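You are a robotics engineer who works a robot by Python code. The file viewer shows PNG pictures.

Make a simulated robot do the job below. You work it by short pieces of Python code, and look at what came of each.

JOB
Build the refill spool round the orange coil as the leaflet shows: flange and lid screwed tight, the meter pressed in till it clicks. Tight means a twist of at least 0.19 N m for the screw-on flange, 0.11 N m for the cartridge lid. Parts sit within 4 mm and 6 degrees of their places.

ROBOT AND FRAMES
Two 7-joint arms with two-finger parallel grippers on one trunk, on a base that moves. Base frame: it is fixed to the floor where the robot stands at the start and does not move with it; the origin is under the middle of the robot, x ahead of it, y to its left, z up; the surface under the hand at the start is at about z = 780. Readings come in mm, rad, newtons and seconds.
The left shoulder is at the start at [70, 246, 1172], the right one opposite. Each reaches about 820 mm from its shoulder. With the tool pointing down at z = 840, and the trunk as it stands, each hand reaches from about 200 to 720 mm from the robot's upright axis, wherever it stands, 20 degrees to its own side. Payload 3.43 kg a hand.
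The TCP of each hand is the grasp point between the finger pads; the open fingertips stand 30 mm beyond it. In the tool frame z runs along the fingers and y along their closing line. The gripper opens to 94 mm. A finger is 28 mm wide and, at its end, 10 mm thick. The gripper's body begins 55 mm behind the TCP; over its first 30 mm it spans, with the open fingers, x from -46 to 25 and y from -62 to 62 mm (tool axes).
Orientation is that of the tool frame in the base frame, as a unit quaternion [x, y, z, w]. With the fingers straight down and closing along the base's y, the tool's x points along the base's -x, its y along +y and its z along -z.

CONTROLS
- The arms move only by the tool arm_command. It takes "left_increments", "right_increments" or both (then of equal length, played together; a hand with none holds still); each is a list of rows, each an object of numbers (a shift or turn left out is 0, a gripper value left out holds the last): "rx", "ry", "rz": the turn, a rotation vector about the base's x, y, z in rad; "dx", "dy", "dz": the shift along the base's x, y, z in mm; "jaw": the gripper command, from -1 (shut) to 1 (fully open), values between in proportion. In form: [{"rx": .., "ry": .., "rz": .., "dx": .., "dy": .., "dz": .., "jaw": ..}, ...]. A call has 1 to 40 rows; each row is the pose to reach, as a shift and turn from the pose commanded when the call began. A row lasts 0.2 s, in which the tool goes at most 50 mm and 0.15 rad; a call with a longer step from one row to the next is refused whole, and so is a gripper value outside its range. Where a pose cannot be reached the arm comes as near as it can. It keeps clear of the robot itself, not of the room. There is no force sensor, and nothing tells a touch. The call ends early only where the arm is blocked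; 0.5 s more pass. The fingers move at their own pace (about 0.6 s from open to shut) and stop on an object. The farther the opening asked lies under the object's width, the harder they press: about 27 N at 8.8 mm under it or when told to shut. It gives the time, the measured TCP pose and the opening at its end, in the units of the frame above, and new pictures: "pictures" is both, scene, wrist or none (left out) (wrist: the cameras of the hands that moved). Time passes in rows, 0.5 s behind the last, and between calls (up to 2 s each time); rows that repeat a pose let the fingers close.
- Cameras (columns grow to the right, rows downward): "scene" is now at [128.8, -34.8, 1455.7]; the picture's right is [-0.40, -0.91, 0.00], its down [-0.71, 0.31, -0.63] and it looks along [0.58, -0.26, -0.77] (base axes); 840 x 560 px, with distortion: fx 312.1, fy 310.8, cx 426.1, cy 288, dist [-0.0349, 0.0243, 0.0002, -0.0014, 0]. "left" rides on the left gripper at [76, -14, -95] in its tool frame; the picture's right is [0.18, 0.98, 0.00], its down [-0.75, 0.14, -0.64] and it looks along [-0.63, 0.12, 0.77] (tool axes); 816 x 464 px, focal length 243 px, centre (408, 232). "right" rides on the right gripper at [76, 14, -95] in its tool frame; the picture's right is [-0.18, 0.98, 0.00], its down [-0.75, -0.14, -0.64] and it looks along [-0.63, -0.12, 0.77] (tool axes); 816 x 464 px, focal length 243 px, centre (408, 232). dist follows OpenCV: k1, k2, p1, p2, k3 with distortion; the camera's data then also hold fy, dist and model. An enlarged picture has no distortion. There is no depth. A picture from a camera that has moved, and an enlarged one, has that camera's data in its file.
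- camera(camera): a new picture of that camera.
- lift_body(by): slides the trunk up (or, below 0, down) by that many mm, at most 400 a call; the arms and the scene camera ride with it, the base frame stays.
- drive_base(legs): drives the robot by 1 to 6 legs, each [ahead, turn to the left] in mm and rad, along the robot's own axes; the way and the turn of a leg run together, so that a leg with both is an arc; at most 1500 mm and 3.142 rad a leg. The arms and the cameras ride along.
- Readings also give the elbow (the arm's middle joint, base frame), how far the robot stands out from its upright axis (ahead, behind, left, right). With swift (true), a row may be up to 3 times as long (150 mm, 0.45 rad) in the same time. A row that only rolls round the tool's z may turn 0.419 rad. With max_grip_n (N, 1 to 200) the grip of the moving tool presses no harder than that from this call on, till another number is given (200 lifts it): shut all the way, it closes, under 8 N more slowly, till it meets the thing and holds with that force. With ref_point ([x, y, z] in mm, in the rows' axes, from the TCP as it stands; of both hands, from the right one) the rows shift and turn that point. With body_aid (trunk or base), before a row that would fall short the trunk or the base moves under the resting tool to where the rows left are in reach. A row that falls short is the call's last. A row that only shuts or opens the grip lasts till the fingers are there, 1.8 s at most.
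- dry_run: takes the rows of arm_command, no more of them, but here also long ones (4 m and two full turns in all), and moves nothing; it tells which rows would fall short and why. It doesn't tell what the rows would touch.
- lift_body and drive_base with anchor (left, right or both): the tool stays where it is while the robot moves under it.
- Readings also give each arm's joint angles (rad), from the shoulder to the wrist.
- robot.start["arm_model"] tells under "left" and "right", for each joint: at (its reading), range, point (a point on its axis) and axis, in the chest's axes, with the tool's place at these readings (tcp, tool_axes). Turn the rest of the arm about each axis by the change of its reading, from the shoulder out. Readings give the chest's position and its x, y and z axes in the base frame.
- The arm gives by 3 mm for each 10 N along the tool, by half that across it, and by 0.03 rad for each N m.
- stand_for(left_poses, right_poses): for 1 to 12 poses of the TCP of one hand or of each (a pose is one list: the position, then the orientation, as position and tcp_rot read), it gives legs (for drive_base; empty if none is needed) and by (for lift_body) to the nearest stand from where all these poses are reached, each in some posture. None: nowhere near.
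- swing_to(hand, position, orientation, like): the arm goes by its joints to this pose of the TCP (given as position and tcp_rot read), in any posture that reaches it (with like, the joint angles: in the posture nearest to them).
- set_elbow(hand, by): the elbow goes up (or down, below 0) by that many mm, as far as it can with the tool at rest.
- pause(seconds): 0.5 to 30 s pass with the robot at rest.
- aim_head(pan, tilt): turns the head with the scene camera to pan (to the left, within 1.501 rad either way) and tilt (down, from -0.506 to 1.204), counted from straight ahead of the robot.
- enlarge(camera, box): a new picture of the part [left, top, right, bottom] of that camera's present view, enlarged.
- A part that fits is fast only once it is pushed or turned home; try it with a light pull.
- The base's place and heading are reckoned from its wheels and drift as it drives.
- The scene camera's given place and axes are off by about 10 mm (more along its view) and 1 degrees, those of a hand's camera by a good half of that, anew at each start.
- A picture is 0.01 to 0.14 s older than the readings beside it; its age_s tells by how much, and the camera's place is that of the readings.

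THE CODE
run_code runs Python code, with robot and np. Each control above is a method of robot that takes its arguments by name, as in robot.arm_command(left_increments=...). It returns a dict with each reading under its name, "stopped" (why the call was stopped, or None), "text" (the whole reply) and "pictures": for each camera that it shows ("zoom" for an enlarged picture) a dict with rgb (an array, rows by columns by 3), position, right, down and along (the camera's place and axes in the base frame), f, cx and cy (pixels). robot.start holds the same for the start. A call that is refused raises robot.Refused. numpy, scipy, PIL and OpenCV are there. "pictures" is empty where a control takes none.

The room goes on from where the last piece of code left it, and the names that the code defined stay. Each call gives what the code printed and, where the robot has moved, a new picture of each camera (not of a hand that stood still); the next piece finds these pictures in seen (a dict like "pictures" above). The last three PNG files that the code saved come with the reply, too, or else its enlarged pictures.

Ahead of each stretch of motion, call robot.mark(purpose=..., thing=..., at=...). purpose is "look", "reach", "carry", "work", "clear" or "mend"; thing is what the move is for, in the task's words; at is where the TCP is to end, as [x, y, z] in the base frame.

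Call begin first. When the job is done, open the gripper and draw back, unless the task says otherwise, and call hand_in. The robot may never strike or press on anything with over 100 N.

Request:
begin()

```text
The code runs in /workdir/runs/start0.
clock: 0.0
left_position: [598.5, 45.8, 1099.3]
left_tcp_rot: [0.001, 1.0, 0.0, 0.0]
left_opening: 94.0
left_joint angles: [2.281, -0.115, 0.515, 0.988, 0.155, -1.602, 0.983]
left_elbow: [303.0, 195.1, 1336.4]
right_position: [373.2, -307.6, 1042.4]
right_tcp_rot: [0.0, 1.0, 0.0, 0.001]
right_opening: 93.9
right_joint angles: [2.957, -0.309, -0.316, 2.288, 0.738, -0.963, -0.358]
right_elbow: [150.7, -164.3, 1442.1]
trunk travel left (down, up): [-752.0, 88.0]
robot x, y, heading: [-0.9, 2.0, 0.001]
stands out: [659.0, 272.0, 309.0, 370.0]
chest position: [0.2, -0.0, 1172.8]
chest axes: [[1.0, 0.0, -0.0001], [0.0, 1.0, 0.0001], [0.0001, -0.0001, 1.0]]
head pan, tilt: [-0.415, 0.885]
at 0 s; pictures: scene, right, left
```

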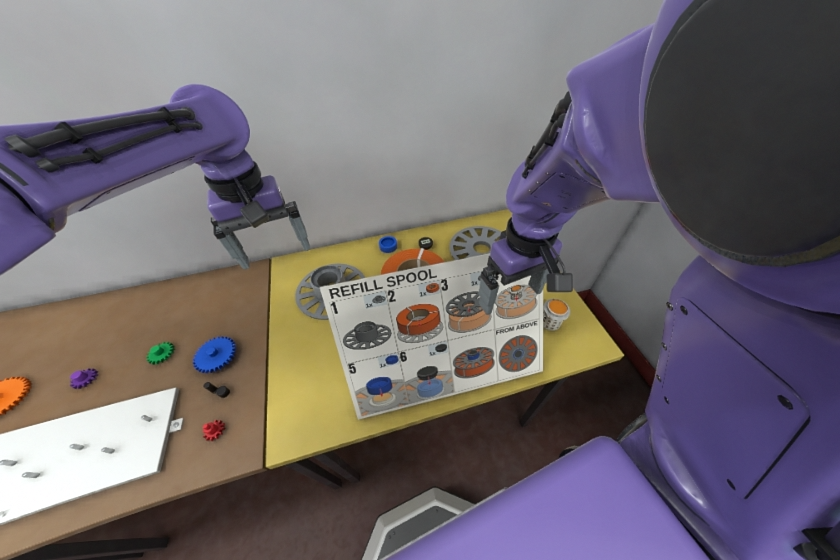

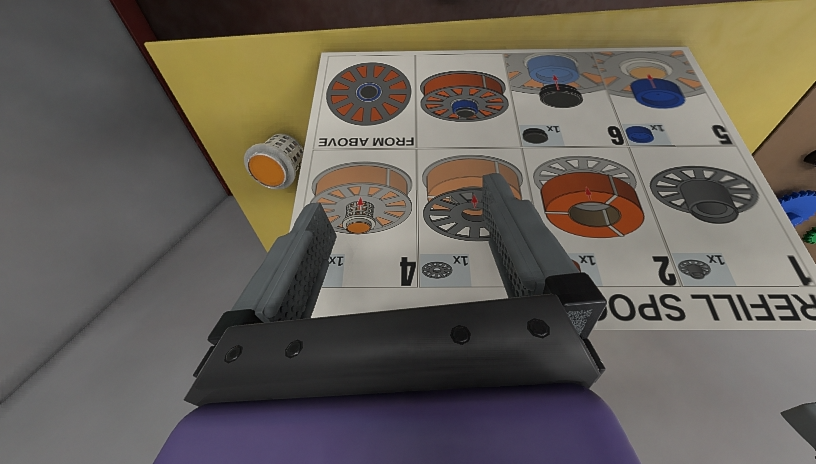

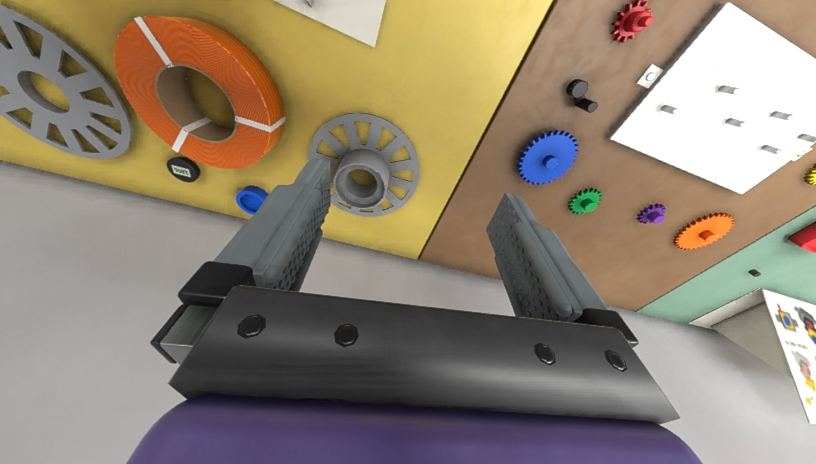

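```python
print(robot.start.keys())
for k,v in robot.start['pictures'].items():
    print(k,{a:(b if a!='rgb' else b.shape) for a,b in v.items()})
print(robot.start['arm_model'])
r=robot.enlarge(camera='scene',box=[310,240,560,420])
from PIL import Image
def save(p,n): Image.fromarray(np.asarray(p['rgb']).astype('uint8')).save(n)
save(r['pictures']['zoom'],'a.png')
print({a:(b if a!='rgb' else b.shape) for a,b in r['pictures']['zoom'].items()})
r=robot.enlarge(camera='right',box=[290,40,560,300]); save(r['pictures']['zoom'],'b.png')
r=robot.enlarge(camera='right',box=[500,40,816,300]); save(r['pictures']['zoom'],'c.png')
```

```text
dict_keys(['stopped', 'text', 'clock', 'left_position', 'left_tcp_rot', 'left_opening', 'left_joint angles', 'left_elbow', 'right_position', 'right_tcp_rot', 'right_opening', 'right_joint angles', 'right_elbow', 'trunk travel left (down, up)', 'robot x, y, heading', 'stands out', 'chest position', 'chest axes', 'head pan, tilt', 'pictures', 'arm_model'])
scene {'position': array([ 128.8,  -34.8, 1455.7]), 'right': array([-0.4037, -0.9149,  0.    ]), 'down': array([-0.7083,  0.3125, -0.6329]), 'along': array([ 0.5791, -0.2555, -0.7742]), 'f': 312.1, 'cx': 426.1, 'cy': 288.0, 'fy': 310.8, 'dist': array([-0.0349,  0.0243,  0.0002, -0.0014,  0.    ]), 'model': 'radial', 'age_s': 0.05, 'rgb': (560, 840, 3)}
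right {'position': array([ 296.8, -293. , 1137.6]), 'right': array([ 1.860e-01,  9.826e-01, -2.000e-04]), 'down': array([ 0.7528, -0.1423,  0.6427]), 'along': array([ 0.6315, -0.1198, -0.766 ]), 'f': 243.2, 'cx': 408.0, 'cy': 232.0, 'age_s': 0.045, 'rgb': (464, 816, 3)}
left {'position': array([ 522.6,   30.1, 1192.7]), 'right': array([-1.848e-01,  9.828e-01, -4.000e-04]), 'down': array([0.7535, 0.142 , 0.642 ]), 'along': array([ 0.631 ,  0.1184, -0.7667]), 'f': 243.2, 'cx': 408.0, 'cy': 232.0, 'age_s': 0.053, 'rgb': (464, 816, 3)}
{'left': {'at': [2.28027, -0.11589, 0.51435, 0.98855, 0.15481, -1.60186, 0.9821], 'range': [[-1.15192, 2.96706], [-0.40143, 2.56563], [-2.56563, 2.56563], [0.03491, 2.51327], [-2.86234, 2.86234], [-2.86234, 2.86234], [-3.00197, 3.00197]], 'point': [[69.8, 177.1, 0.1], [69.8, 246.3, 0.1], [135.3, 236.3, 56.3], [303.6, 198.4, 166.8], [404.9, 153.0, 169.9], [598.7, 45.7, 118.3], [598.7, 45.7, 63.3]], 'axis': [[0.0, -1.0, 0.0001], [-0.6516, 0.0, 0.7586], [-0.7535, 0.1156, -0.6472], [0.3969, 0.8648, -0.3077], [-0.8521, 0.4717, 0.2267], [-0.7202, -0.4809, 0.5], [-0.0002, 0.0, 1.0]], 'slides': [False, False, False, False, False, False, False], 'tcp': [598.7, 45.7, -71.7], 'tool_axes': [[-1.0, -0.0001, -0.0002], [-0.0001, 1.0, 0.0], [0.0002, 0.0, -1.0]]}, 'right': {'at': [2.95589, -0.3084, -0.31608, 2.28743, 0.73862, -0.96307, -0.35762], 'range': [[-1.15192, 2.96706], [-0.40143, 2.56563], [-2.56563, 2.56563], [0.03491, 2.51327], [-2.86234, 2.86234], [-2.86234, 2.86234], [-3.00197, 3.00197]], 'point': [[69.8, -177.0, 0.1], [69.8, -246.2, 0.1], [85.1, -219.8, 81.4], [149.0, -167.1, 268.8], [235.9, -211.3, 215.6], [372.8, -307.5, 61.5], [372.8, -307.5, 6.5]], 'axis': [[0.0, -1.0, 0.0001], [0.9828, 0.0, -0.1845], [0.1758, 0.3036, 0.9364], [0.2523, 0.9056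, -0.341], [0.602, -0.4228, -0.6774], [-0.3021, -0.8113, -0.5005], [0.0015, -0.0002, -1.0]], 'slides': [False, False, False, False, False, False, False], 'tcp': [373.0, -307.5, -128.5], 'tool_axes': [[-1.0, -0.0003, -0.0015], [-0.0003, 1.0, -0.0002], [0.0015, -0.0002, -1.0]]}}
{'position': array([ 128.8,  -34.8, 1455.7]), 'right': array([-0.4037, -0.9149,  0.    ]), 'down': array([-0.7083,  0.3125, -0.6329]), 'along': array([ 0.5791, -0.2555, -0.7742]), 'f': 964.3, 'cx': 391.1, 'cy': 150.1, 'age_s': 0.05, 'rgb': (564, 840, 3)}
at 0 s; pictures: a.png, b.png, c.png
```

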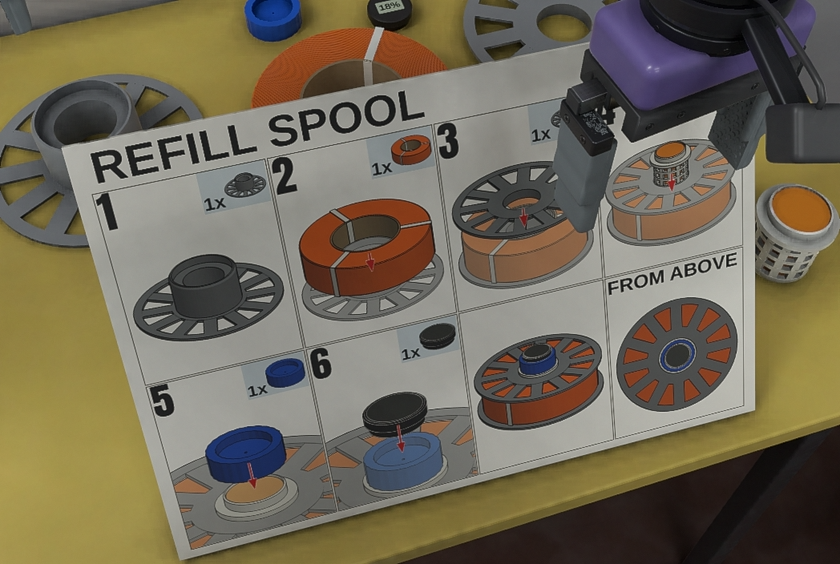

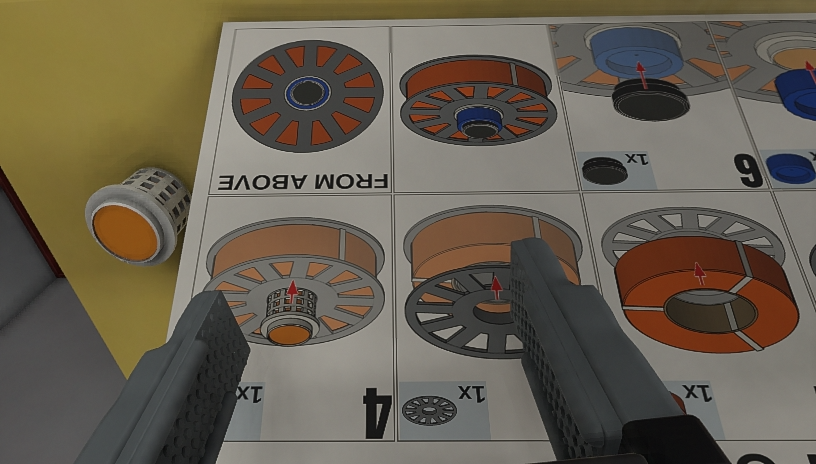

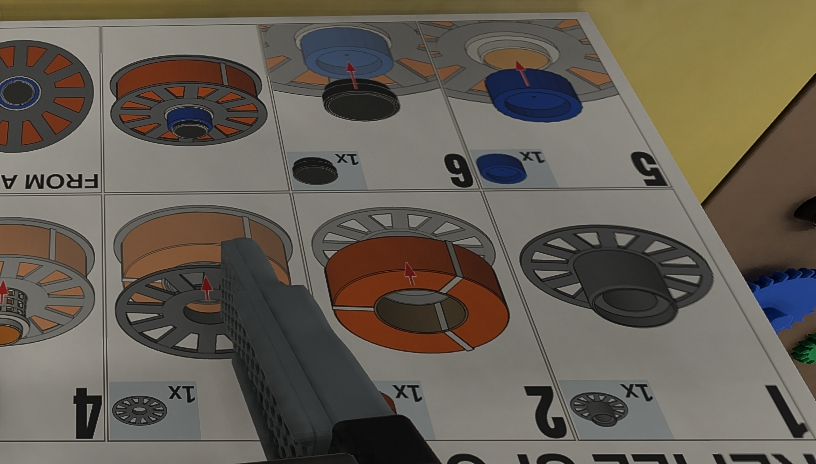

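```python
def z(cam,box,n,rot=False):
    r=robot.enlarge(camera=cam,box=box); p=r['pictures']['zoom']
    im=Image.fromarray(np.asarray(p['rgb']).astype('uint8'))
    if rot: im=im.rotate(180)
    im.save(n); return p
z('scene',[330,280,450,360],'a.png')
z('scene',[430,260,550,340],'b.png')
z('scene',[345,335,465,420],'c.png')
```

```text
at 0 s; pictures: a.png, b.png, c.png
```

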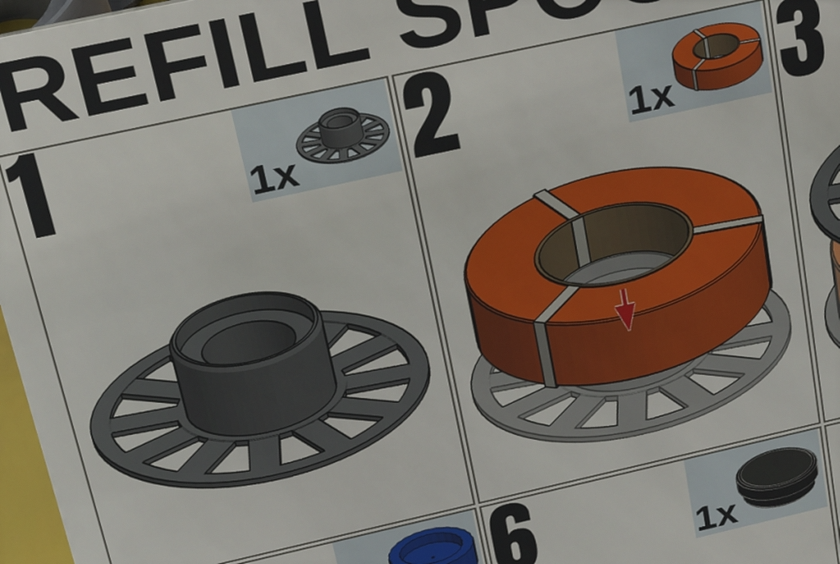

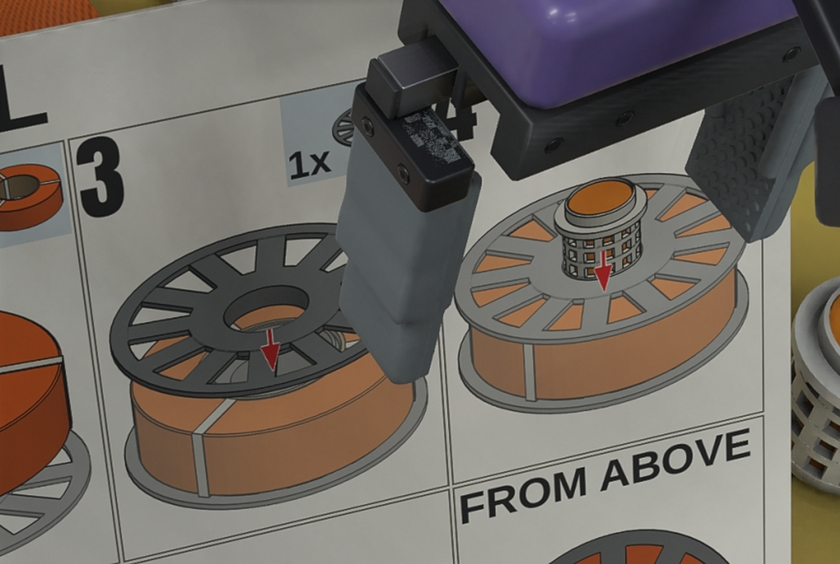

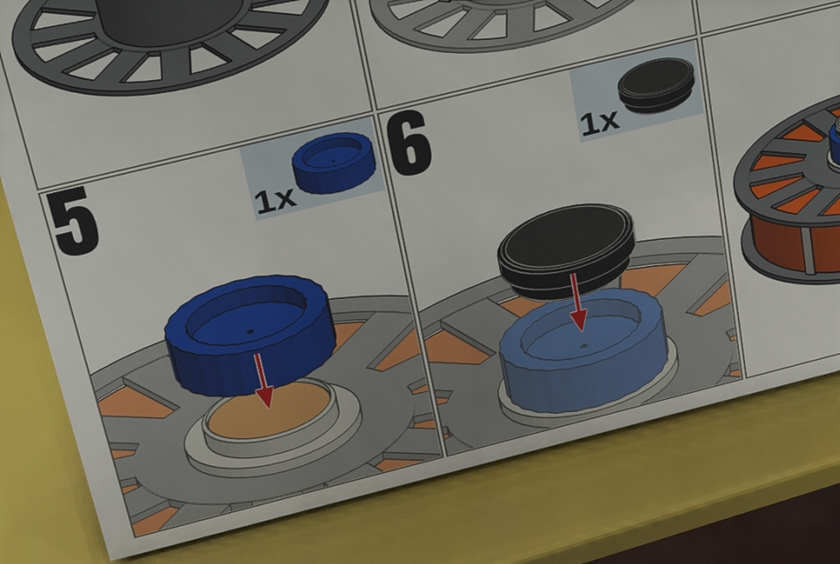

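```python
pA=z('left',[280,90,440,230],'a.png')
pB=z('left',[100,0,300,220],'b.png')
pC=z('left',[0,0,200,170],'c.png')
```

```text
at 0 s; pictures: a.png, b.png, c.png
```

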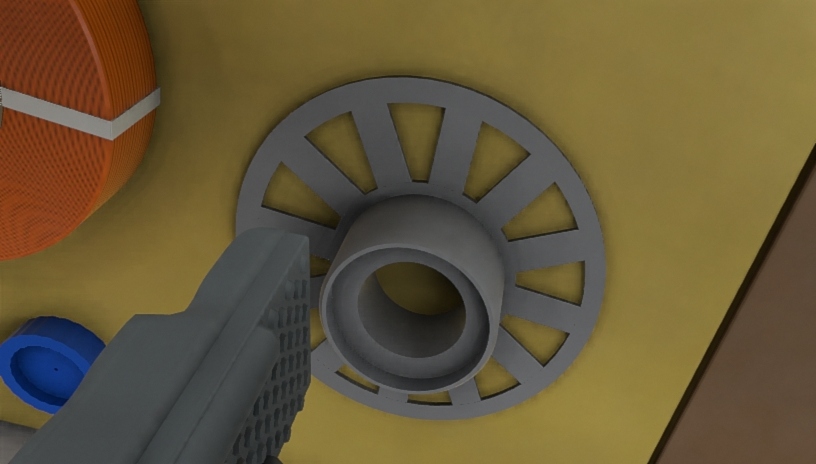

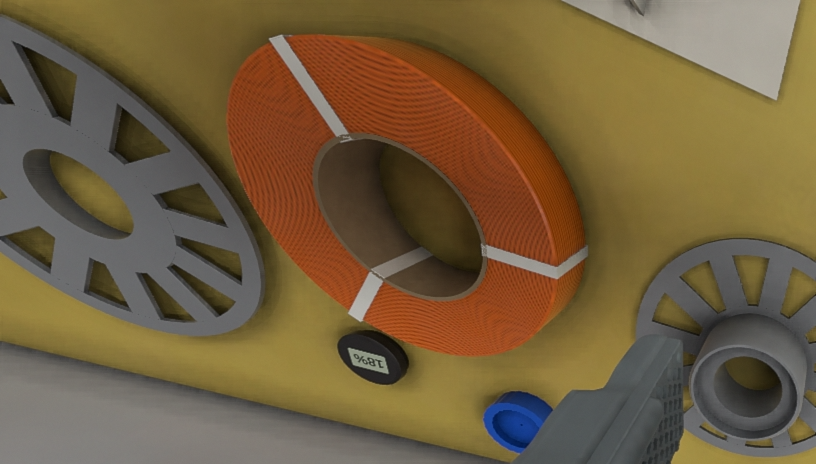

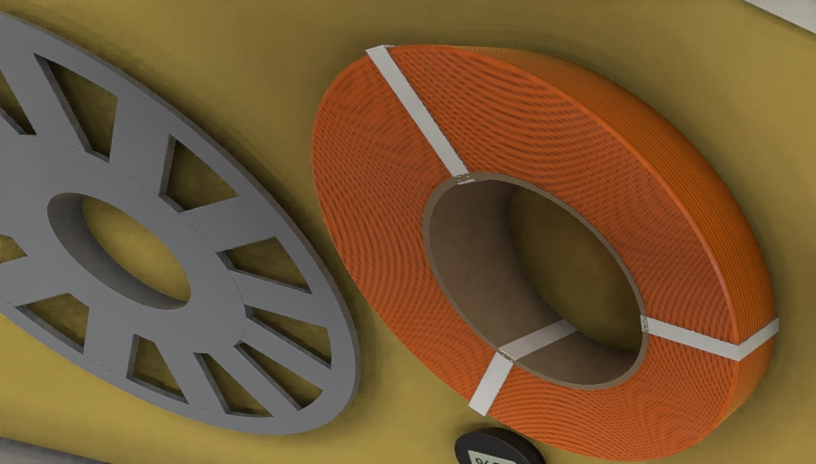

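```python
import cv2
from scipy.spatial.transform import Rotation as Rot
from scipy.optimize import least_squares
def ray(p,u,v):
    fx=p['f']; fy=p.get('fy',fx)
    if 'dist' in p:
        K=np.array([[fx,0,p['cx']],[0,fy,p['cy']],[0,0,1.]])
        x,y=cv2.undistortPoints(np.array([[[u,v]]],float),K,np.array(p['dist']))[0,0]
    else: x,y=(u-p['cx'])/fx,(v-p['cy'])/fy
    d=np.array(p['along'])+x*np.array(p['right'])+y*np.array(p['down'])
    return np.array(p['position'],float),d/np.linalg.norm(d)
def onz(p,u,v,z):
    o,d=ray(p,u,v); return o+d*(z-o[2])/d[2]
def proj(p,X):
    X=np.atleast_2d(np.asarray(X,float))-np.array(p['position'])
    c=np.stack([X@np.array(p['right']),X@np.array(p['down']),X@np.array(p['along'])],1)
    x=c[:,0]/c[:,2]; y=c[:,1]/c[:,2]
    if 'dist' in p:
        k1,k2,p1,p2,k3=p['dist']; r2=x*x+y*y; s=1+k1*r2+k2*r2**2+k3*r2**3
        x,y=x*s+2*p1*x*y+p2*(r2+2*x*x), y*s+p1*(r2+2*y*y)+2*p2*x*y
    return np.stack([x*p['f']+p['cx'],y*p.get('fy',p['f'])+p['cy']],1)
def tri(*obs):
    A=np.zeros((3,3));b=np.zeros(3);rs=[]
    for p,u,v in obs:
        o,d=ray(p,u,v);M=np.eye(3)-np.outer(d,d);A+=M;b+=M@o;rs.append((o,M))
    X=np.linalg.solve(A,b)
    return X,[round(float(np.linalg.norm(M@(X-o))),1) for o,M in rs]
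np.set_printoptions(precision=3,suppress=True,linewidth=160)
S0=robot.start['pictures']['scene'];L0=robot.start['pictures']['left'];R0=robot.start['pictures']['right']
sA=z('scene',[280,240,400,330],'a.png')
sB=z('scene',[365,215,515,300],'b.png')
sC=z('scene',[515,275,605,345],'c.png')
```

```text
at 0 s; pictures: a.png, b.png, c.png
```

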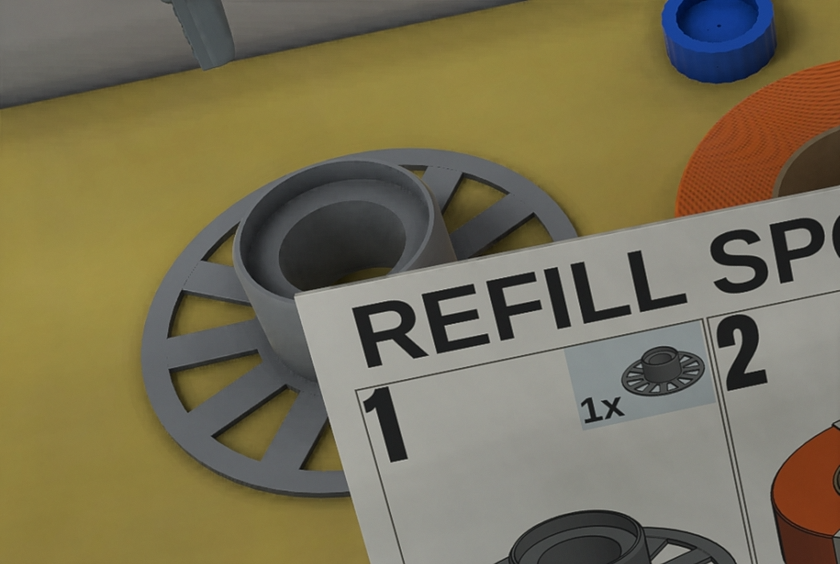

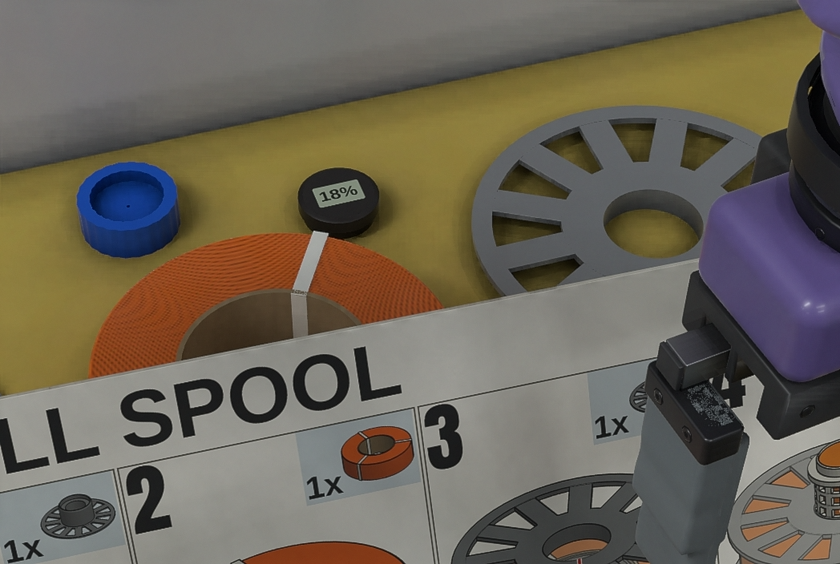

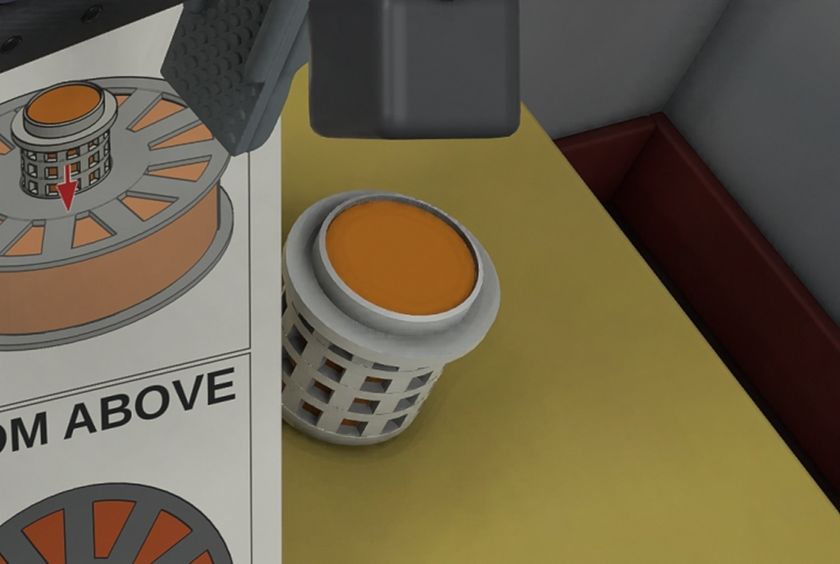

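```python
def circfit(obs,x0,fixz=None,fixr=None):
    # obs: list of (p,[(u,v),..]); residual: radial error at plane z
    def unpack(x):
        x=list(x); cx,cy=x[:2]; i=2
        if fixz is None: zz=x[i]; i+=1
        else: zz=fixz
        if fixr is None: r=x[i]
        else: r=fixr
        return cx,cy,zz,r
    def f(x):
        cx,cy,zz,r=unpack(x); out=[]
        for p,pts in obs:
            for u,v in pts:
                P=onz(p,u,v,zz); out.append(np.hypot(P[0]-cx,P[1]-cy)-r)
        return out
    xi=[x0[0],x0[1]]+([x0[2]] if fixz is None else [])+([x0[3]] if fixr is None else [])
    s=least_squares(f,xi); return np.array(unpack(s.x)),round(float(np.sqrt(np.mean(np.square(s.fun)))),2)
# hub flange outer rim
print('base flange',circfit([(pA,[(237,220),(262,143),(320,94),(400,77),(480,94),(560,152),(604,240),(594,325),(545,390),(440,419),(370,405)]),(sA,[(142,350),(165,280),(215,219),(410,149),(500,168),(560,211),(160,415),(230,475),(330,493)])],[600,-50,783,100]))
print('hub top',circfit([(pA,[(320,300),(340,262),(400,243),(460,262),(495,315),(487,360),(425,393),(360,375),(328,338)]),(sA,[(234,245),(258,195),(310,165),(360,158),(410,174),(434,215),(425,250),(250,283),(290,302)])],[600,-50,830,40]))
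print('hub bore',circfit([(pA,[(358,300),(372,272),(405,262),(445,277),(466,315),(452,347),(420,357),(380,343)]),(sA,[(278,255),(295,220),(350,200),(392,213),(406,240),(295,283)])],[600,-50,830,30]))
print('coil top outer',circfit([(pC,[(312,150),(330,80),(380,49),(480,58),(600,120),(700,230),(740,340),(725,420),(660,458),(560,448),(440,375),(345,255)]),(sB,[(90,370),(110,315),(180,256),(270,234),(360,250),(430,295)])],[600,-250,830,90]))
print('coil top inner',circfit([(pC,[(428,225),(445,187),(490,178),(560,205),(620,265),(645,335),(625,378),(585,385),(510,355),(450,290)]),(sB,[(181,357),(205,315),(270,291),(320,296),(355,320)])],[600,-250,830,45]))
print('fl2 outer',circfit([(pC,[(0,12),(100,57),(220,160),(310,260),(357,350),(345,412),(290,434),(200,418),(100,372),(0,302)]),(sB,[(472,220),(495,162),(560,120),(640,106),(720,116),(480,265),(500,295)])],[600,-450,800,100]))
print('fl2 inner',circfit([(pC,[(48,212),(68,193),(120,207),(170,255),(191,295),(170,309),(120,295),(65,250)]),(sB,[(603,225),(620,198),(650,189),(685,199),(703,220),(690,252),(655,260),(618,250)])],[600,-450,800,28]))
print('lid hole',tri((pB,521,425),(sB,128,206)))
print('meter disp',tri((pB,369,361),(sB,339,194)))
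print('cart top',tri((sC,402,256),(R0,266,170)))
print('leaflet corners')
print(tri((S0,359,418),(R0,690,47)), tri((S0,543,372),(R0,321,53)))
print(onz(S0,359,418,780),onz(S0,543,372,780))
for uv in [(266,468),(624,356),(271,259),(510,210)]: print(uv,onz(S0,*uv,780))
print('left cam table corner',onz(L0,419,259,780))
print('leaf top', tri((S0,319,286),(L0,376,46)))
```

```text
base flange (array([736.725, -12.677, 779.492,  99.614]), 2.11)
hub top (array([737.659, -11.819, 833.391,  42.7  ]), 1.11)
hub bore (array([738.08 , -11.944, 821.713,  27.339]), 1.07)
coil top outer (array([ 654.811, -231.869,  832.558,   91.081]), 1.84)
coil top inner (array([ 654.59 , -231.657,  836.565,   46.904]), 2.42)
fl2 outer (array([ 690.804, -469.309,  798.51 ,  100.068]), 5.85)
fl2 inner (array([ 691.962, -467.786,  802.147,   27.711]), 4.17)
lid hole (array([ 828.077, -214.551,  798.533]), [1.1, 1.1])
meter disp (array([ 782.785, -321.607,  803.995]), [2.4, 2.4])
cart top (array([ 390.298, -481.774,  873.026]), [1.7, 1.7])
leaflet corners
(array([367.254,  12.652, 795.193]), [4.4, 4.4]) (array([ 297.854, -401.186,  779.299]), [3.0, 3.0])
[367.992  12.948 780.   ] [ 295.724 -403.124  780.   ]
(266, 468) [349.322 201.883 780.   ]
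(624, 356) [ 249.017 -607.088  780.   ]
(271, 259) [929.823 128.03  780.   ]
(510, 210) [ 842.013 -674.464  780.   ]
left cam table corner [941.74  136.098 780.   ]
leaf top (array([ 535.059,    5.545, 1020.174]), [8.3, 8.3])
at 0 s; pictures: none, as the robot has not moved
```

```python
q1=z('scene',[280,420,520,560],'a.png')
q2=z('left',[250,0,410,90],'b.png')
q3=z('right',[560,200,816,360],'c.png')
BL=np.array([368,13,780.]);BR=np.array([296,-403,780.])
w=(BR-BL)/np.linalg.norm(BR-BL); back=np.array([-w[1],w[0],0]); print(w,back)
o,d=ray(S0,319,286); t=(BL-o)@w/(d@w); print('TL by scene',o+t*d, np.linalg.norm(o+t*d-BL))
o,d=ray(L0,376,46); t=(BL-o)@w/(d@w); print('TL by left',o+t*d)
for zz in (100,200,300,400):
    print(zz,onz(S0,433,488,zz),onz(S0,480,503,zz),onz(S0,378,517,zz))
print(robot.start['text'])
```

```text
[-0.171 -0.985  0.   ] [ 0.985 -0.171  0.   ]
TL by scene [ 482.485   -6.815 1078.737] 320.5361398944155
TL by left [555.352 -19.426 671.55 ]
100 [ 253.898 -118.66   100.   ] [ 142.724 -254.601  100.   ] [252.77  94.94 100.  ]
200 [ 244.67  -112.474  200.   ] [ 141.697 -238.388  200.   ] [243.626  85.37  200.   ]
300 [ 235.443 -106.289  300.   ] [ 140.67  -222.175  300.   ] [234.481  75.8   300.   ]
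400 [ 226.215 -100.103  400.   ] [ 139.643 -205.961  400.   ] [225.337  66.23  400.   ]
clock: 0.0
left_position: [598.5, 45.8, 1099.3]
left_tcp_rot: [0.001, 1.0, 0.0, 0.0]
left_opening: 94.0
left_joint angles: [2.281, -0.115, 0.515, 0.988, 0.155, -1.602, 0.983]
left_elbow: [303.0, 195.1, 1336.4]
right_position: [373.2, -307.6, 1042.4]
right_tcp_rot: [0.0, 1.0, 0.0, 0.001]
right_opening: 93.9
right_joint angles: [2.957, -0.309, -0.316, 2.288, 0.738, -0.963, -0.358]
right_elbow: [150.7, -164.3, 1442.1]
trunk travel left (down, up): [-752.0, 88.0]
robot x, y, heading: [-0.9, 2.0, 0.001]
stands out: [659.0, 272.0, 309.0, 370.0]
chest position: [0.2, -0.0, 1172.8]
chest axes: [[1.0, 0.0, -0.0001], [0.0, 1.0, 0.0001], [0.0001, -0.0001, 1.0]]
head pan, tilt: [-0.415, 0.885]
at 0 s; pictures: a.png, b.png, c.png
```

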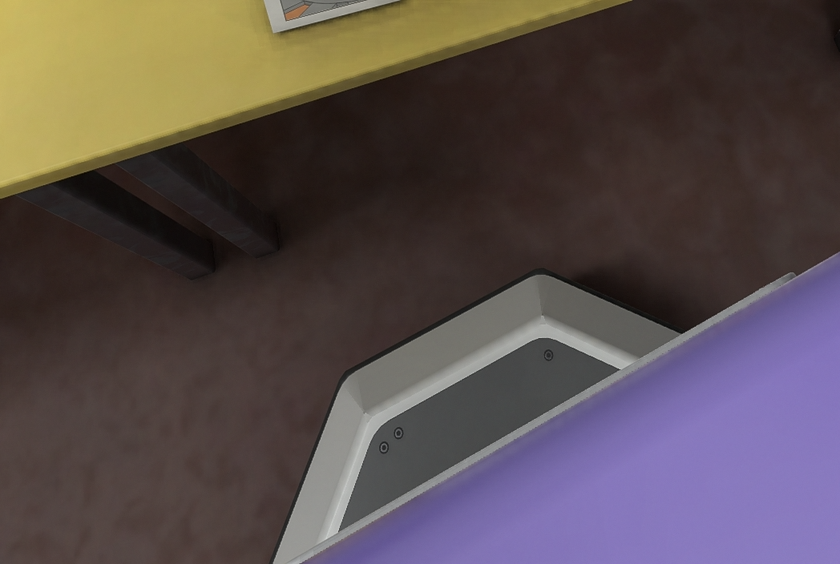

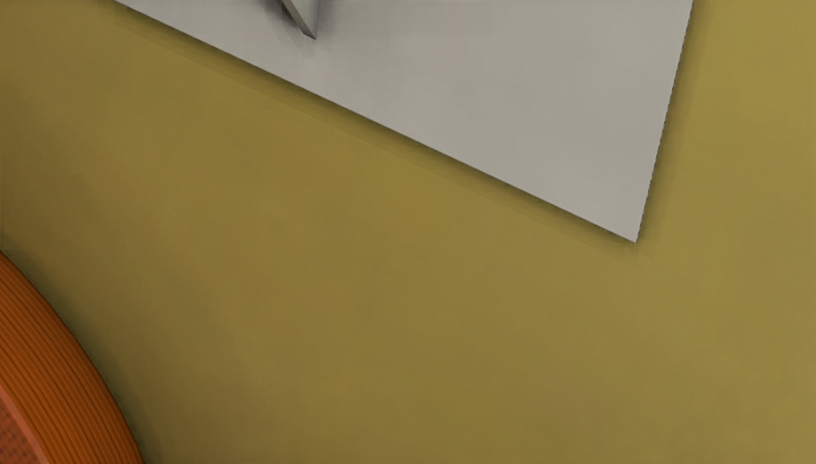

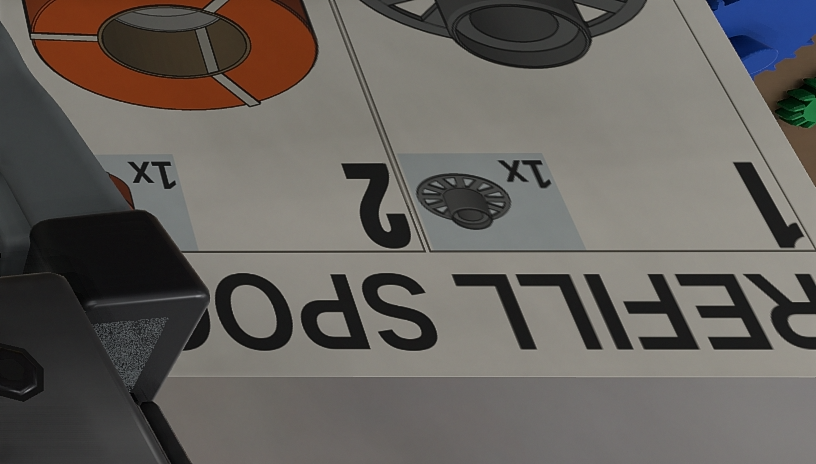

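```python
print('foot',onz(q2,636,241,783),onz(q2,115,0,783),onz(q2,693,0,783),onz(q2,315,39,783))
s1=z('scene',[310,260,430,340],'a.png')
s2=z('scene',[335,360,455,430],'b.png')
r2=z('right',[570,35,740,160],'c.png')
```

```text
foot [549.973 -10.418 783.   ] [ 527.061 -137.627  783.   ] [501.474  -1.531 783.   ] [525.286 -90.976 783.   ]
at 0 s; pictures: a.png, b.png, c.png
```

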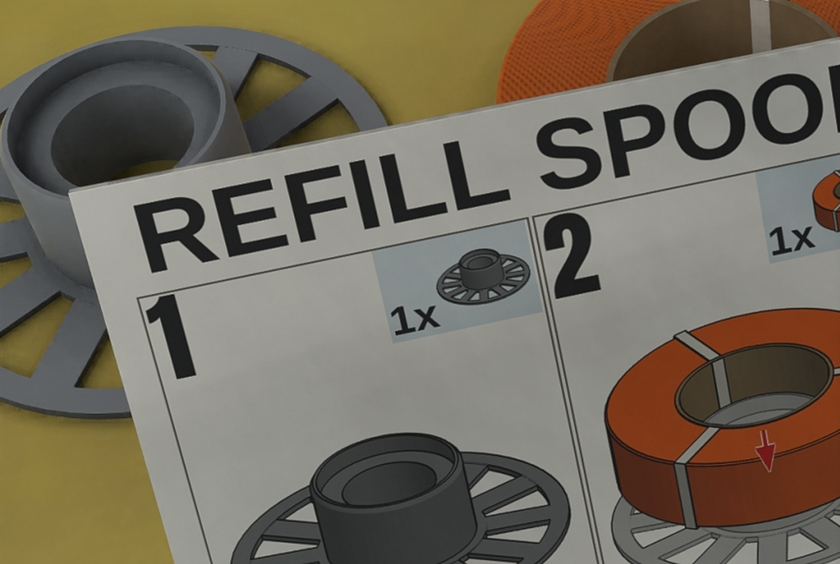

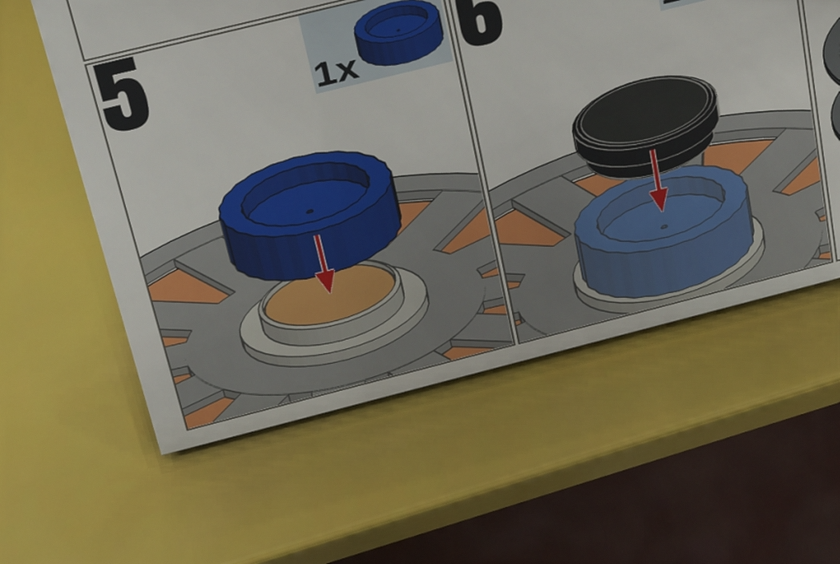

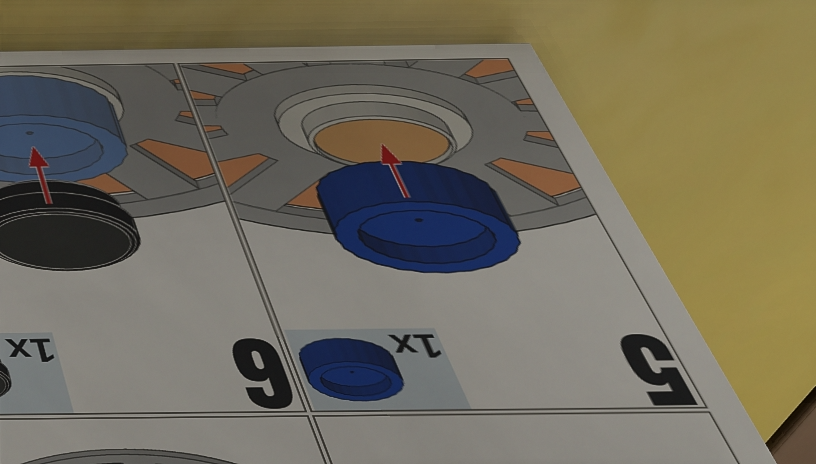

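```python
a=tri((s1,531,217),(q3,428,251));print('top of panel line',a)
b=tri((s2,517,344),(r2,176,63));print('bottom of panel line',b)
c=tri((s2,162,454),(r2,531,44));print('BL',c)
print(tri((s2,85,62),(r2,708,410)))
print(tri((s1,374,251),(q3,586,250)))
up=a[0]-b[0];up/=np.linalg.norm(up);print(up)
n=np.cross(w,up);n/=np.linalg.norm(n)
def onpl(p,u,v):
    o,d=ray(p,u,v);return o+d*((a[0]-o)@n)/(d@n)
print('TL',onpl(s1,70,190),'top by right',onpl(q3,500,377), onpl(S0,490,253))
print('legs',onz(q1,200,277,0),onz(q1,268,255,0),onz(S0,523,425,0))
```

```text
top of panel line (array([ 484.055, -111.9  , 1018.266]), [3.8, 3.8])
bottom of panel line (array([352.868, -91.576, 792.974]), [3.7, 3.7])
BL (array([367.656,  15.699, 789.306]), [4.7, 4.7])
(array([434.679,  -3.086, 905.932]), [4.4, 4.4])
(array([ 490.204,  -71.565, 1018.442]), [4.3, 4.3])
[ 0.502 -0.078  0.862]
TL [ 515.825   -4.931 1040.435] top by right [ 502.048 -111.112 1048.13 ] [ 465.232 -314.275 1045.365]
legs [414.973 223.846   0.   ] [404.479 147.292   0.   ] [ 318.387 -591.242    0.   ]
at 0 s; pictures: none, as the robot has not moved
```

```python
for uv in [(385,560),(480,503),(600,437),(625,452),(700,560)]:
    print(uv,[onz(S0,*uv,zz) for zz in (1250,1000,780)])
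def Q(yaw,tilt=0,tdir=0):
    # tool down, turned by yaw about base z; then fingers leaned by tilt toward azimuth tdir
    R=Rot.from_euler('z',yaw)*Rot.from_quat([0,1,0,0])
    ax=np.array([np.sin(tdir),-np.cos(tdir),0])
    return Rot.from_rotvec(ax*tilt)*R
def P7(p,R): return [float(x) for x in p]+[float(x) for x in R.as_quat()]
poses=[P7([828,-214,818],Q(0)),P7([783,-321,815],Q(0)),P7([737,-12,850],Q(0)),P7([691,-468,815],Q(0)),P7([655,-232,850],Q(0)),P7([390,-482,880],Q(0))]
print(robot.stand_for(right_poses=poses)['text'])
print(robot.stand_for(right_poses=poses[1:])['text'])
print(robot.stand_for(right_poses=poses[2:])['text'])
print(robot.stand_for(right_poses=poses,left_poses=[P7([737,100,810],Q(0,0.8,-1.57))])['text'])
```

```text
(385, 560) [array([ 129.628,  -12.909, 1250.   ]), array([ 130.633,   13.696, 1000.   ]), array([131.519,  37.109, 780.   ])]
(480, 503) [array([ 130.913,  -68.15 , 1250.   ]), array([ 133.48 , -108.683, 1000.   ]), array([ 135.74 , -144.352,  780.   ])]
(600, 437) [array([ 130.086, -152.911, 1250.   ]), array([ 131.648, -296.459, 1000.   ]), array([ 133.024, -422.781,  780.   ])]
(625, 452) [array([ 117.475, -160.605, 1250.   ]), array([ 103.711, -313.504, 1000.   ]), array([  91.598, -448.055,  780.   ])]
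(700, 560) [array([  67.696, -156.662, 1250.   ]), array([  -6.567, -304.768, 1000.   ]), array([ -71.919, -435.101,  780.   ])]
legs: [[150.0, 0.0], [0.0, 0.524]]
by: -100.0
legs: [[150.0, 0.0], [0.0, 0.524]]
by: 0.0
legs: [[150.0, 0.0], [0.0, 0.262]]
by: -100.0
legs: [[150.0, 0.0], [0.0, 0.262]]
by: -200.0
at 0 s; pictures: scene
```

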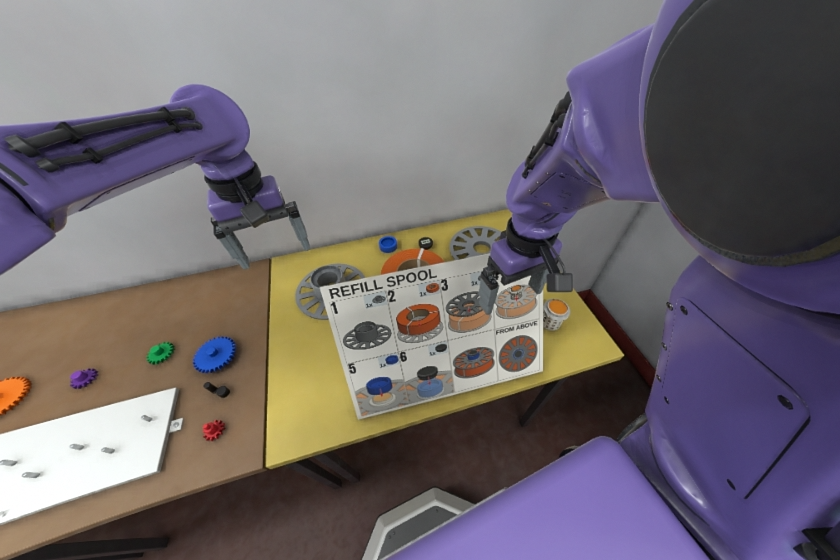

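```python
AM=robot.start['arm_model']
def fk(hand,q,chest=(0,0,0),CA=np.eye(3)):
    m=AM[hand]; R=np.eye(3); t=np.zeros(3); pts=[]
    for i in range(7):
        p=np.array(m['point'][i]); ax=np.array(m['axis'][i]); ax=ax/np.linalg.norm(ax)
        pts.append(R@p+t)
        Ri=Rot.from_rotvec(ax*(q[i]-m['at'][i])).as_matrix()
        t=R@(p-Ri@p)+t; R=R@Ri
    pts.append(R@np.array(m['tcp'])+t)
    T=R@np.array(m['tool_axes']).T
    pts=np.array(pts)@CA+np.array(chest)   # CA rows = chest axes
    return pts,CA.T@T
st=robot.start
from PIL import ImageDraw
im=Image.fromarray(np.asarray(S0['rgb']).astype('uint8'));dr=ImageDraw.Draw(im)
for h in ('left','right'):
    pts,T=fk(h,st[h+'_joint angles'],st['chest position'],np.array(st['chest axes']))
    print(pts,T)
    for a_,b_ in zip(pts[2:-1],pts[3:]):
        seg=np.linspace(a_,b_,30); ok=((seg-S0['position'])@S0['along'])>60
        uv=proj(S0,seg[ok])
        if len(uv)>1: dr.line([tuple(x) for x in uv],fill='red')
    for c_,r_ in [(pts[5],50),(pts[4],50),((pts[4]+pts[5])/2,50),(pts[6],45)]:
        d=c_-S0['position'];d/=np.linalg.norm(d);e1=np.cross(d,[0,0,1]);e1/=np.linalg.norm(e1);e2=np.cross(d,e1)
        th=np.linspace(0,2*np.pi,40); cc=c_+r_*(np.outer(np.cos(th),e1)+np.outer(np.sin(th),e2))
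        if ((cc-S0['position'])@S0['along']).min()>60: dr.line([tuple(x) for x in proj(S0,cc)],fill='lime')
im.resize((1260,840)).save('a.png')
g1=z('scene',[180,150,330,280],'b.png')
g2=z('scene',[465,215,585,325],'c.png')
```

```text
[[  70.     177.1   1172.911]
 [  70.     246.3   1172.918]
 [ 135.471  236.371 1229.164]
 [ 303.72   198.621 1339.794]
 [ 405.035  153.268 1343.052]
 [ 598.934   45.989 1291.779]
 [ 598.982   45.92  1236.779]
 [ 599.1     45.752 1101.78 ]] [[-1.    -0.001  0.001]
 [-0.001  1.    -0.001]
 [-0.001 -0.001 -1.   ]]
[[  70.    -177.    1172.875]
 [  70.    -246.2   1172.868]
 [  85.215 -219.759 1254.171]
 [ 148.92  -166.958 1441.609]
 [ 235.845 -211.176 1388.464]
 [ 372.817 -307.428 1234.46 ]
 [ 372.831 -307.468 1179.46 ]
 [ 373.067 -307.566 1044.461]] [[-1.    -0.001  0.002]
 [-0.001  1.    -0.001]
 [-0.002 -0.001 -1.   ]]
at 0 s; pictures: a.png, b.png, c.png
```

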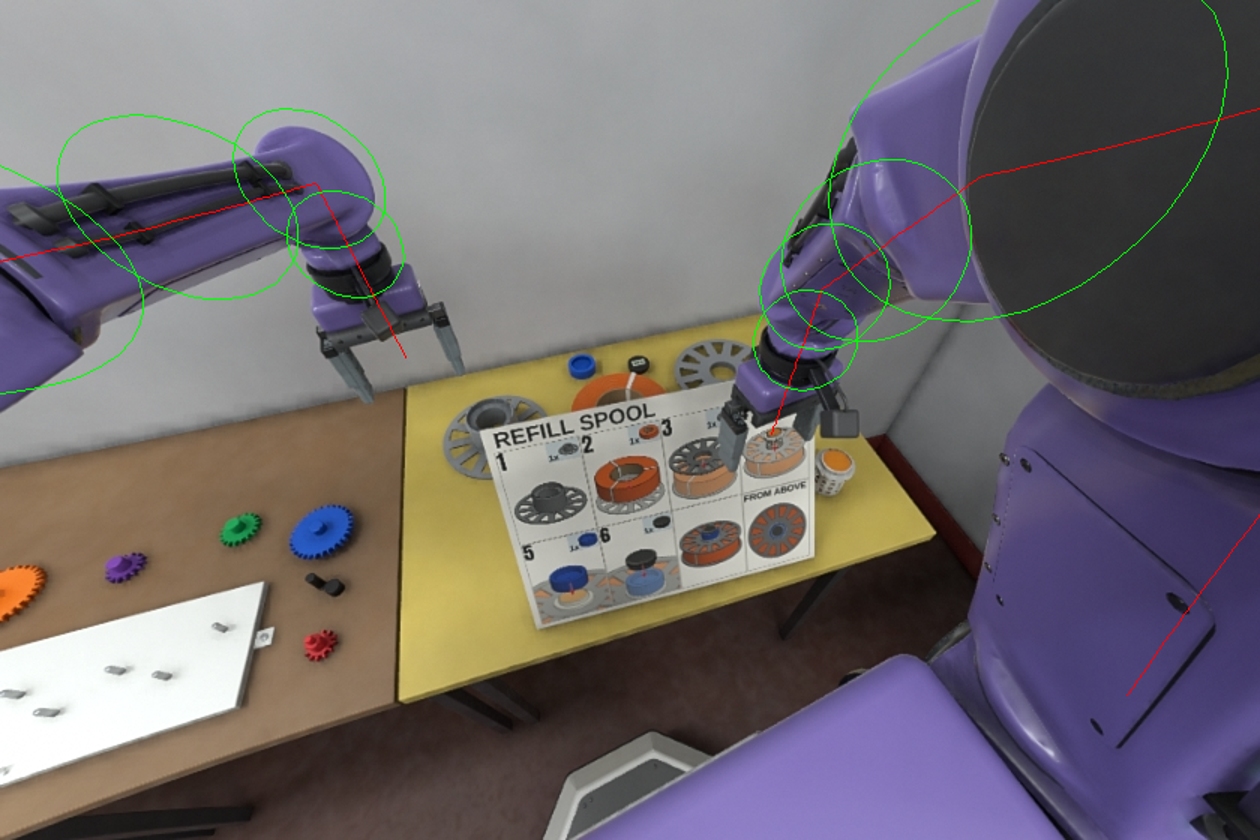

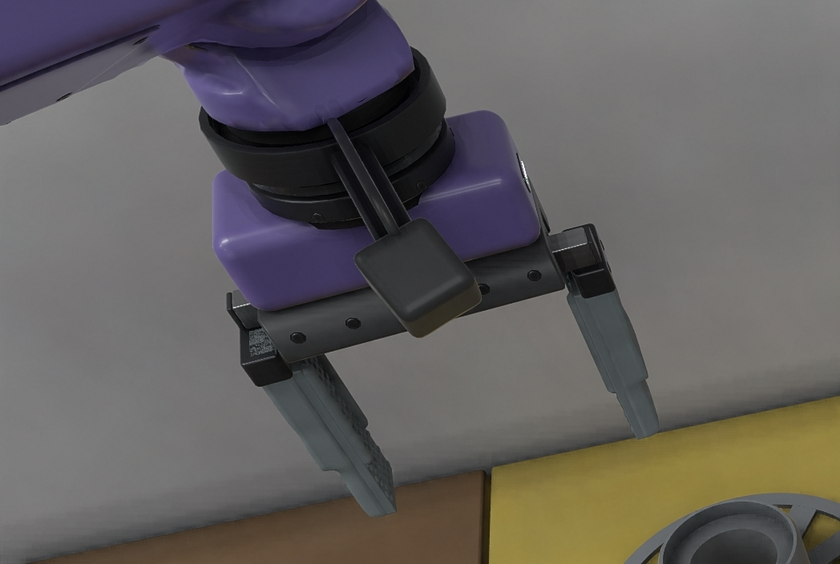

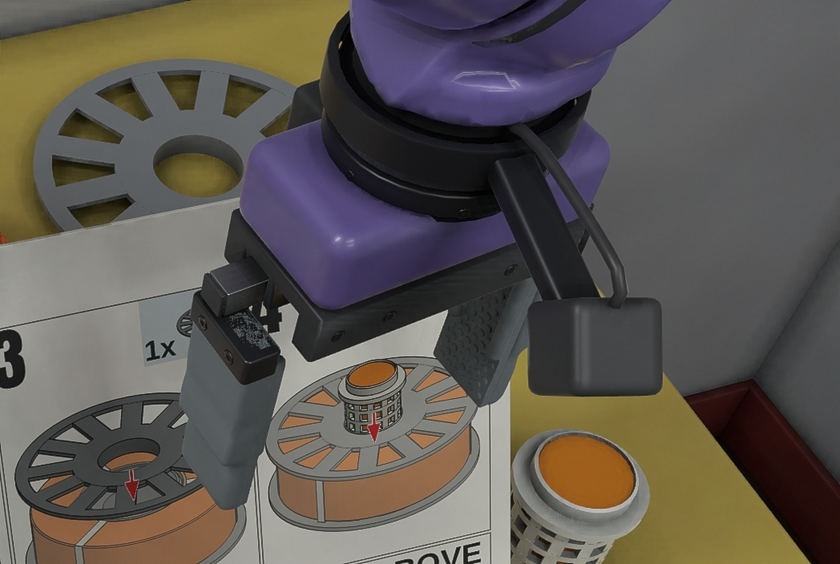

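```python
LT0=np.array([515,-8,1045.]);LT1=np.array([443,-423,1045.]);LB0=np.array([368,14,782.]);LB1=np.array([296,-402,782.])
def leafdist(P,off=np.zeros(3)):
    P=np.atleast_2d(P)-off; e1=LB1-LB0;l1=np.linalg.norm(e1);e1/=l1;e2=LT0-LB0;e2-=e1*(e2@e1);l2=np.linalg.norm(e2);e2/=l2
    a=np.clip((P-LB0)@e1,0,l1);b=np.clip((P-LB0)@e2,0,l2)
    return np.linalg.norm(P-(LB0+np.outer(a,e1)+np.outer(b,e2)),axis=1)
def armclear(S,E,W):
    up=np.linspace(S,E,15);fo=np.linspace(E,W,20)
    return min((leafdist(up)-60).min(),(leafdist(fo)-np.linspace(60,42,20)).min())
Lu=np.linalg.norm(np.array(AM['right']['point'][3])-AM['right']['point'][1]);Lf=np.linalg.norm(np.array(AM['right']['point'][5])-AM['right']['point'][3]);print(Lu,Lf)
def elbow(S,W,sw):
    d=np.linalg.norm(W-S);u=(W-S)/d
    if d>Lu+Lf-1: return None
    a=(Lu**2-Lf**2+d*d)/(2*d);h=np.sqrt(Lu**2-a*a)
    e1=np.array([0,0,1.])-u*u[2];e1/=np.linalg.norm(e1);e2=np.cross(u,e1)
    return S+a*u+h*(np.cos(sw)*e1+np.sin(sw)*e2)
T={'coil':(655,-232,850),'coil@hub':(737,-12,850),'coil@hubR':(720,-78,850),'flange':(691,-468,815),'fl@hub':(737,-12,852),'lid':(828,-214,815),'meter':(783,-321,815)}
for (x,y,h) in [(150,-10,0),(150,-10,0.15),(200,-50,0),(230,-60,0)]:
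  for zz in (1172,1260):
    S=np.array([x+70*np.cos(h)+246*np.sin(h),y+70*np.sin(h)-246*np.cos(h),zz]);out=[]
    for k,p in T.items():
        W=np.array(p)+[0,0,190.];d=np.linalg.norm(W-S)
        c=[round(armclear(S,elbow(S,W,s),W)) if elbow(S,W,s) is not None else None for s in (0,0.8,1.57)]
        out.append(f'{k}:{d:.0f}{c}')
    print(x,y,h,zz,' '.join(out))
```

```text
291.08270302441537 335.815261713937
150 -10 0 1172 coil:455[98, 88, 3] coil@hub:587[77, 73, 11] coil@hubR:547[96, 94, 13] flange:543[102, 65, 12] fl@hub:586[78, 74, 12] lid:632[None, None, None] meter:591[87, 61, -7]
150 -10 0 1260 coil:488[108, 101, 36] coil@hub:613[78, 75, 46] coil@hubR:575[106, 104, 53] flange:576[110, 78, 21] fl@hub:612[80, 77, 47] lid:661[None, None, None] meter:621[73, 62, 36]
150 -10 0.15 1172 coil:420[107, 98, 7] coil@hub:550[104, 98, 20] coil@hubR:510[115, 111, 21] flange:518[121, 77, 16] fl@hub:549[105, 98, 21] lid:597[78, 58, 5] meter:558[108, 81, -2]
150 -10 0.15 1260 coil:456[117, 110, 42] coil@hub:577[113, 116, 66] coil@hubR:539[126, 128, 68] flange:552[131, 93, 26] fl@hub:576[114, 117, 67] lid:627[None, None, None] meter:591[135, 110, 43]
200 -50 0 1172 coil:412[110, 109, 30] coil@hub:562[102, 90, 24] coil@hubR:517[116, 104, 26] flange:484[133, 103, 55] fl@hub:562[103, 91, 25] lid:588[85, 64, 12] meter:540[113, 87, 7]
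200 -50 0 1260 coil:448[119, 119, 59] coil@hub:589[110, 115, 71] coil@hubR:546[126, 134, 76] flange:521[150, 117, 58] fl@hub:588[111, 116, 72] lid:619[97, 87, 58] meter:573[153, 128, 53]
230 -60 0 1172 coil:386[116, 119, 33] coil@hub:543[116, 92, 31] coil@hubR:496[127, 102, 32] flange:455[126, 112, 69] fl@hub:542[117, 93, 31] lid:561[98, 76, 20] meter:511[114, 91, 15]
230 -60 0 1260 coil:424[124, 126, 74] coil@hub:571[125, 136, 84] coil@hubR:526[137, 148, 88] flange:494[165, 133, 71] fl@hub:570[126, 137, 84] lid:594[138, 121, 72] meter:546[166, 142, 64]
at 0 s; pictures: none, as the robot has not moved
```

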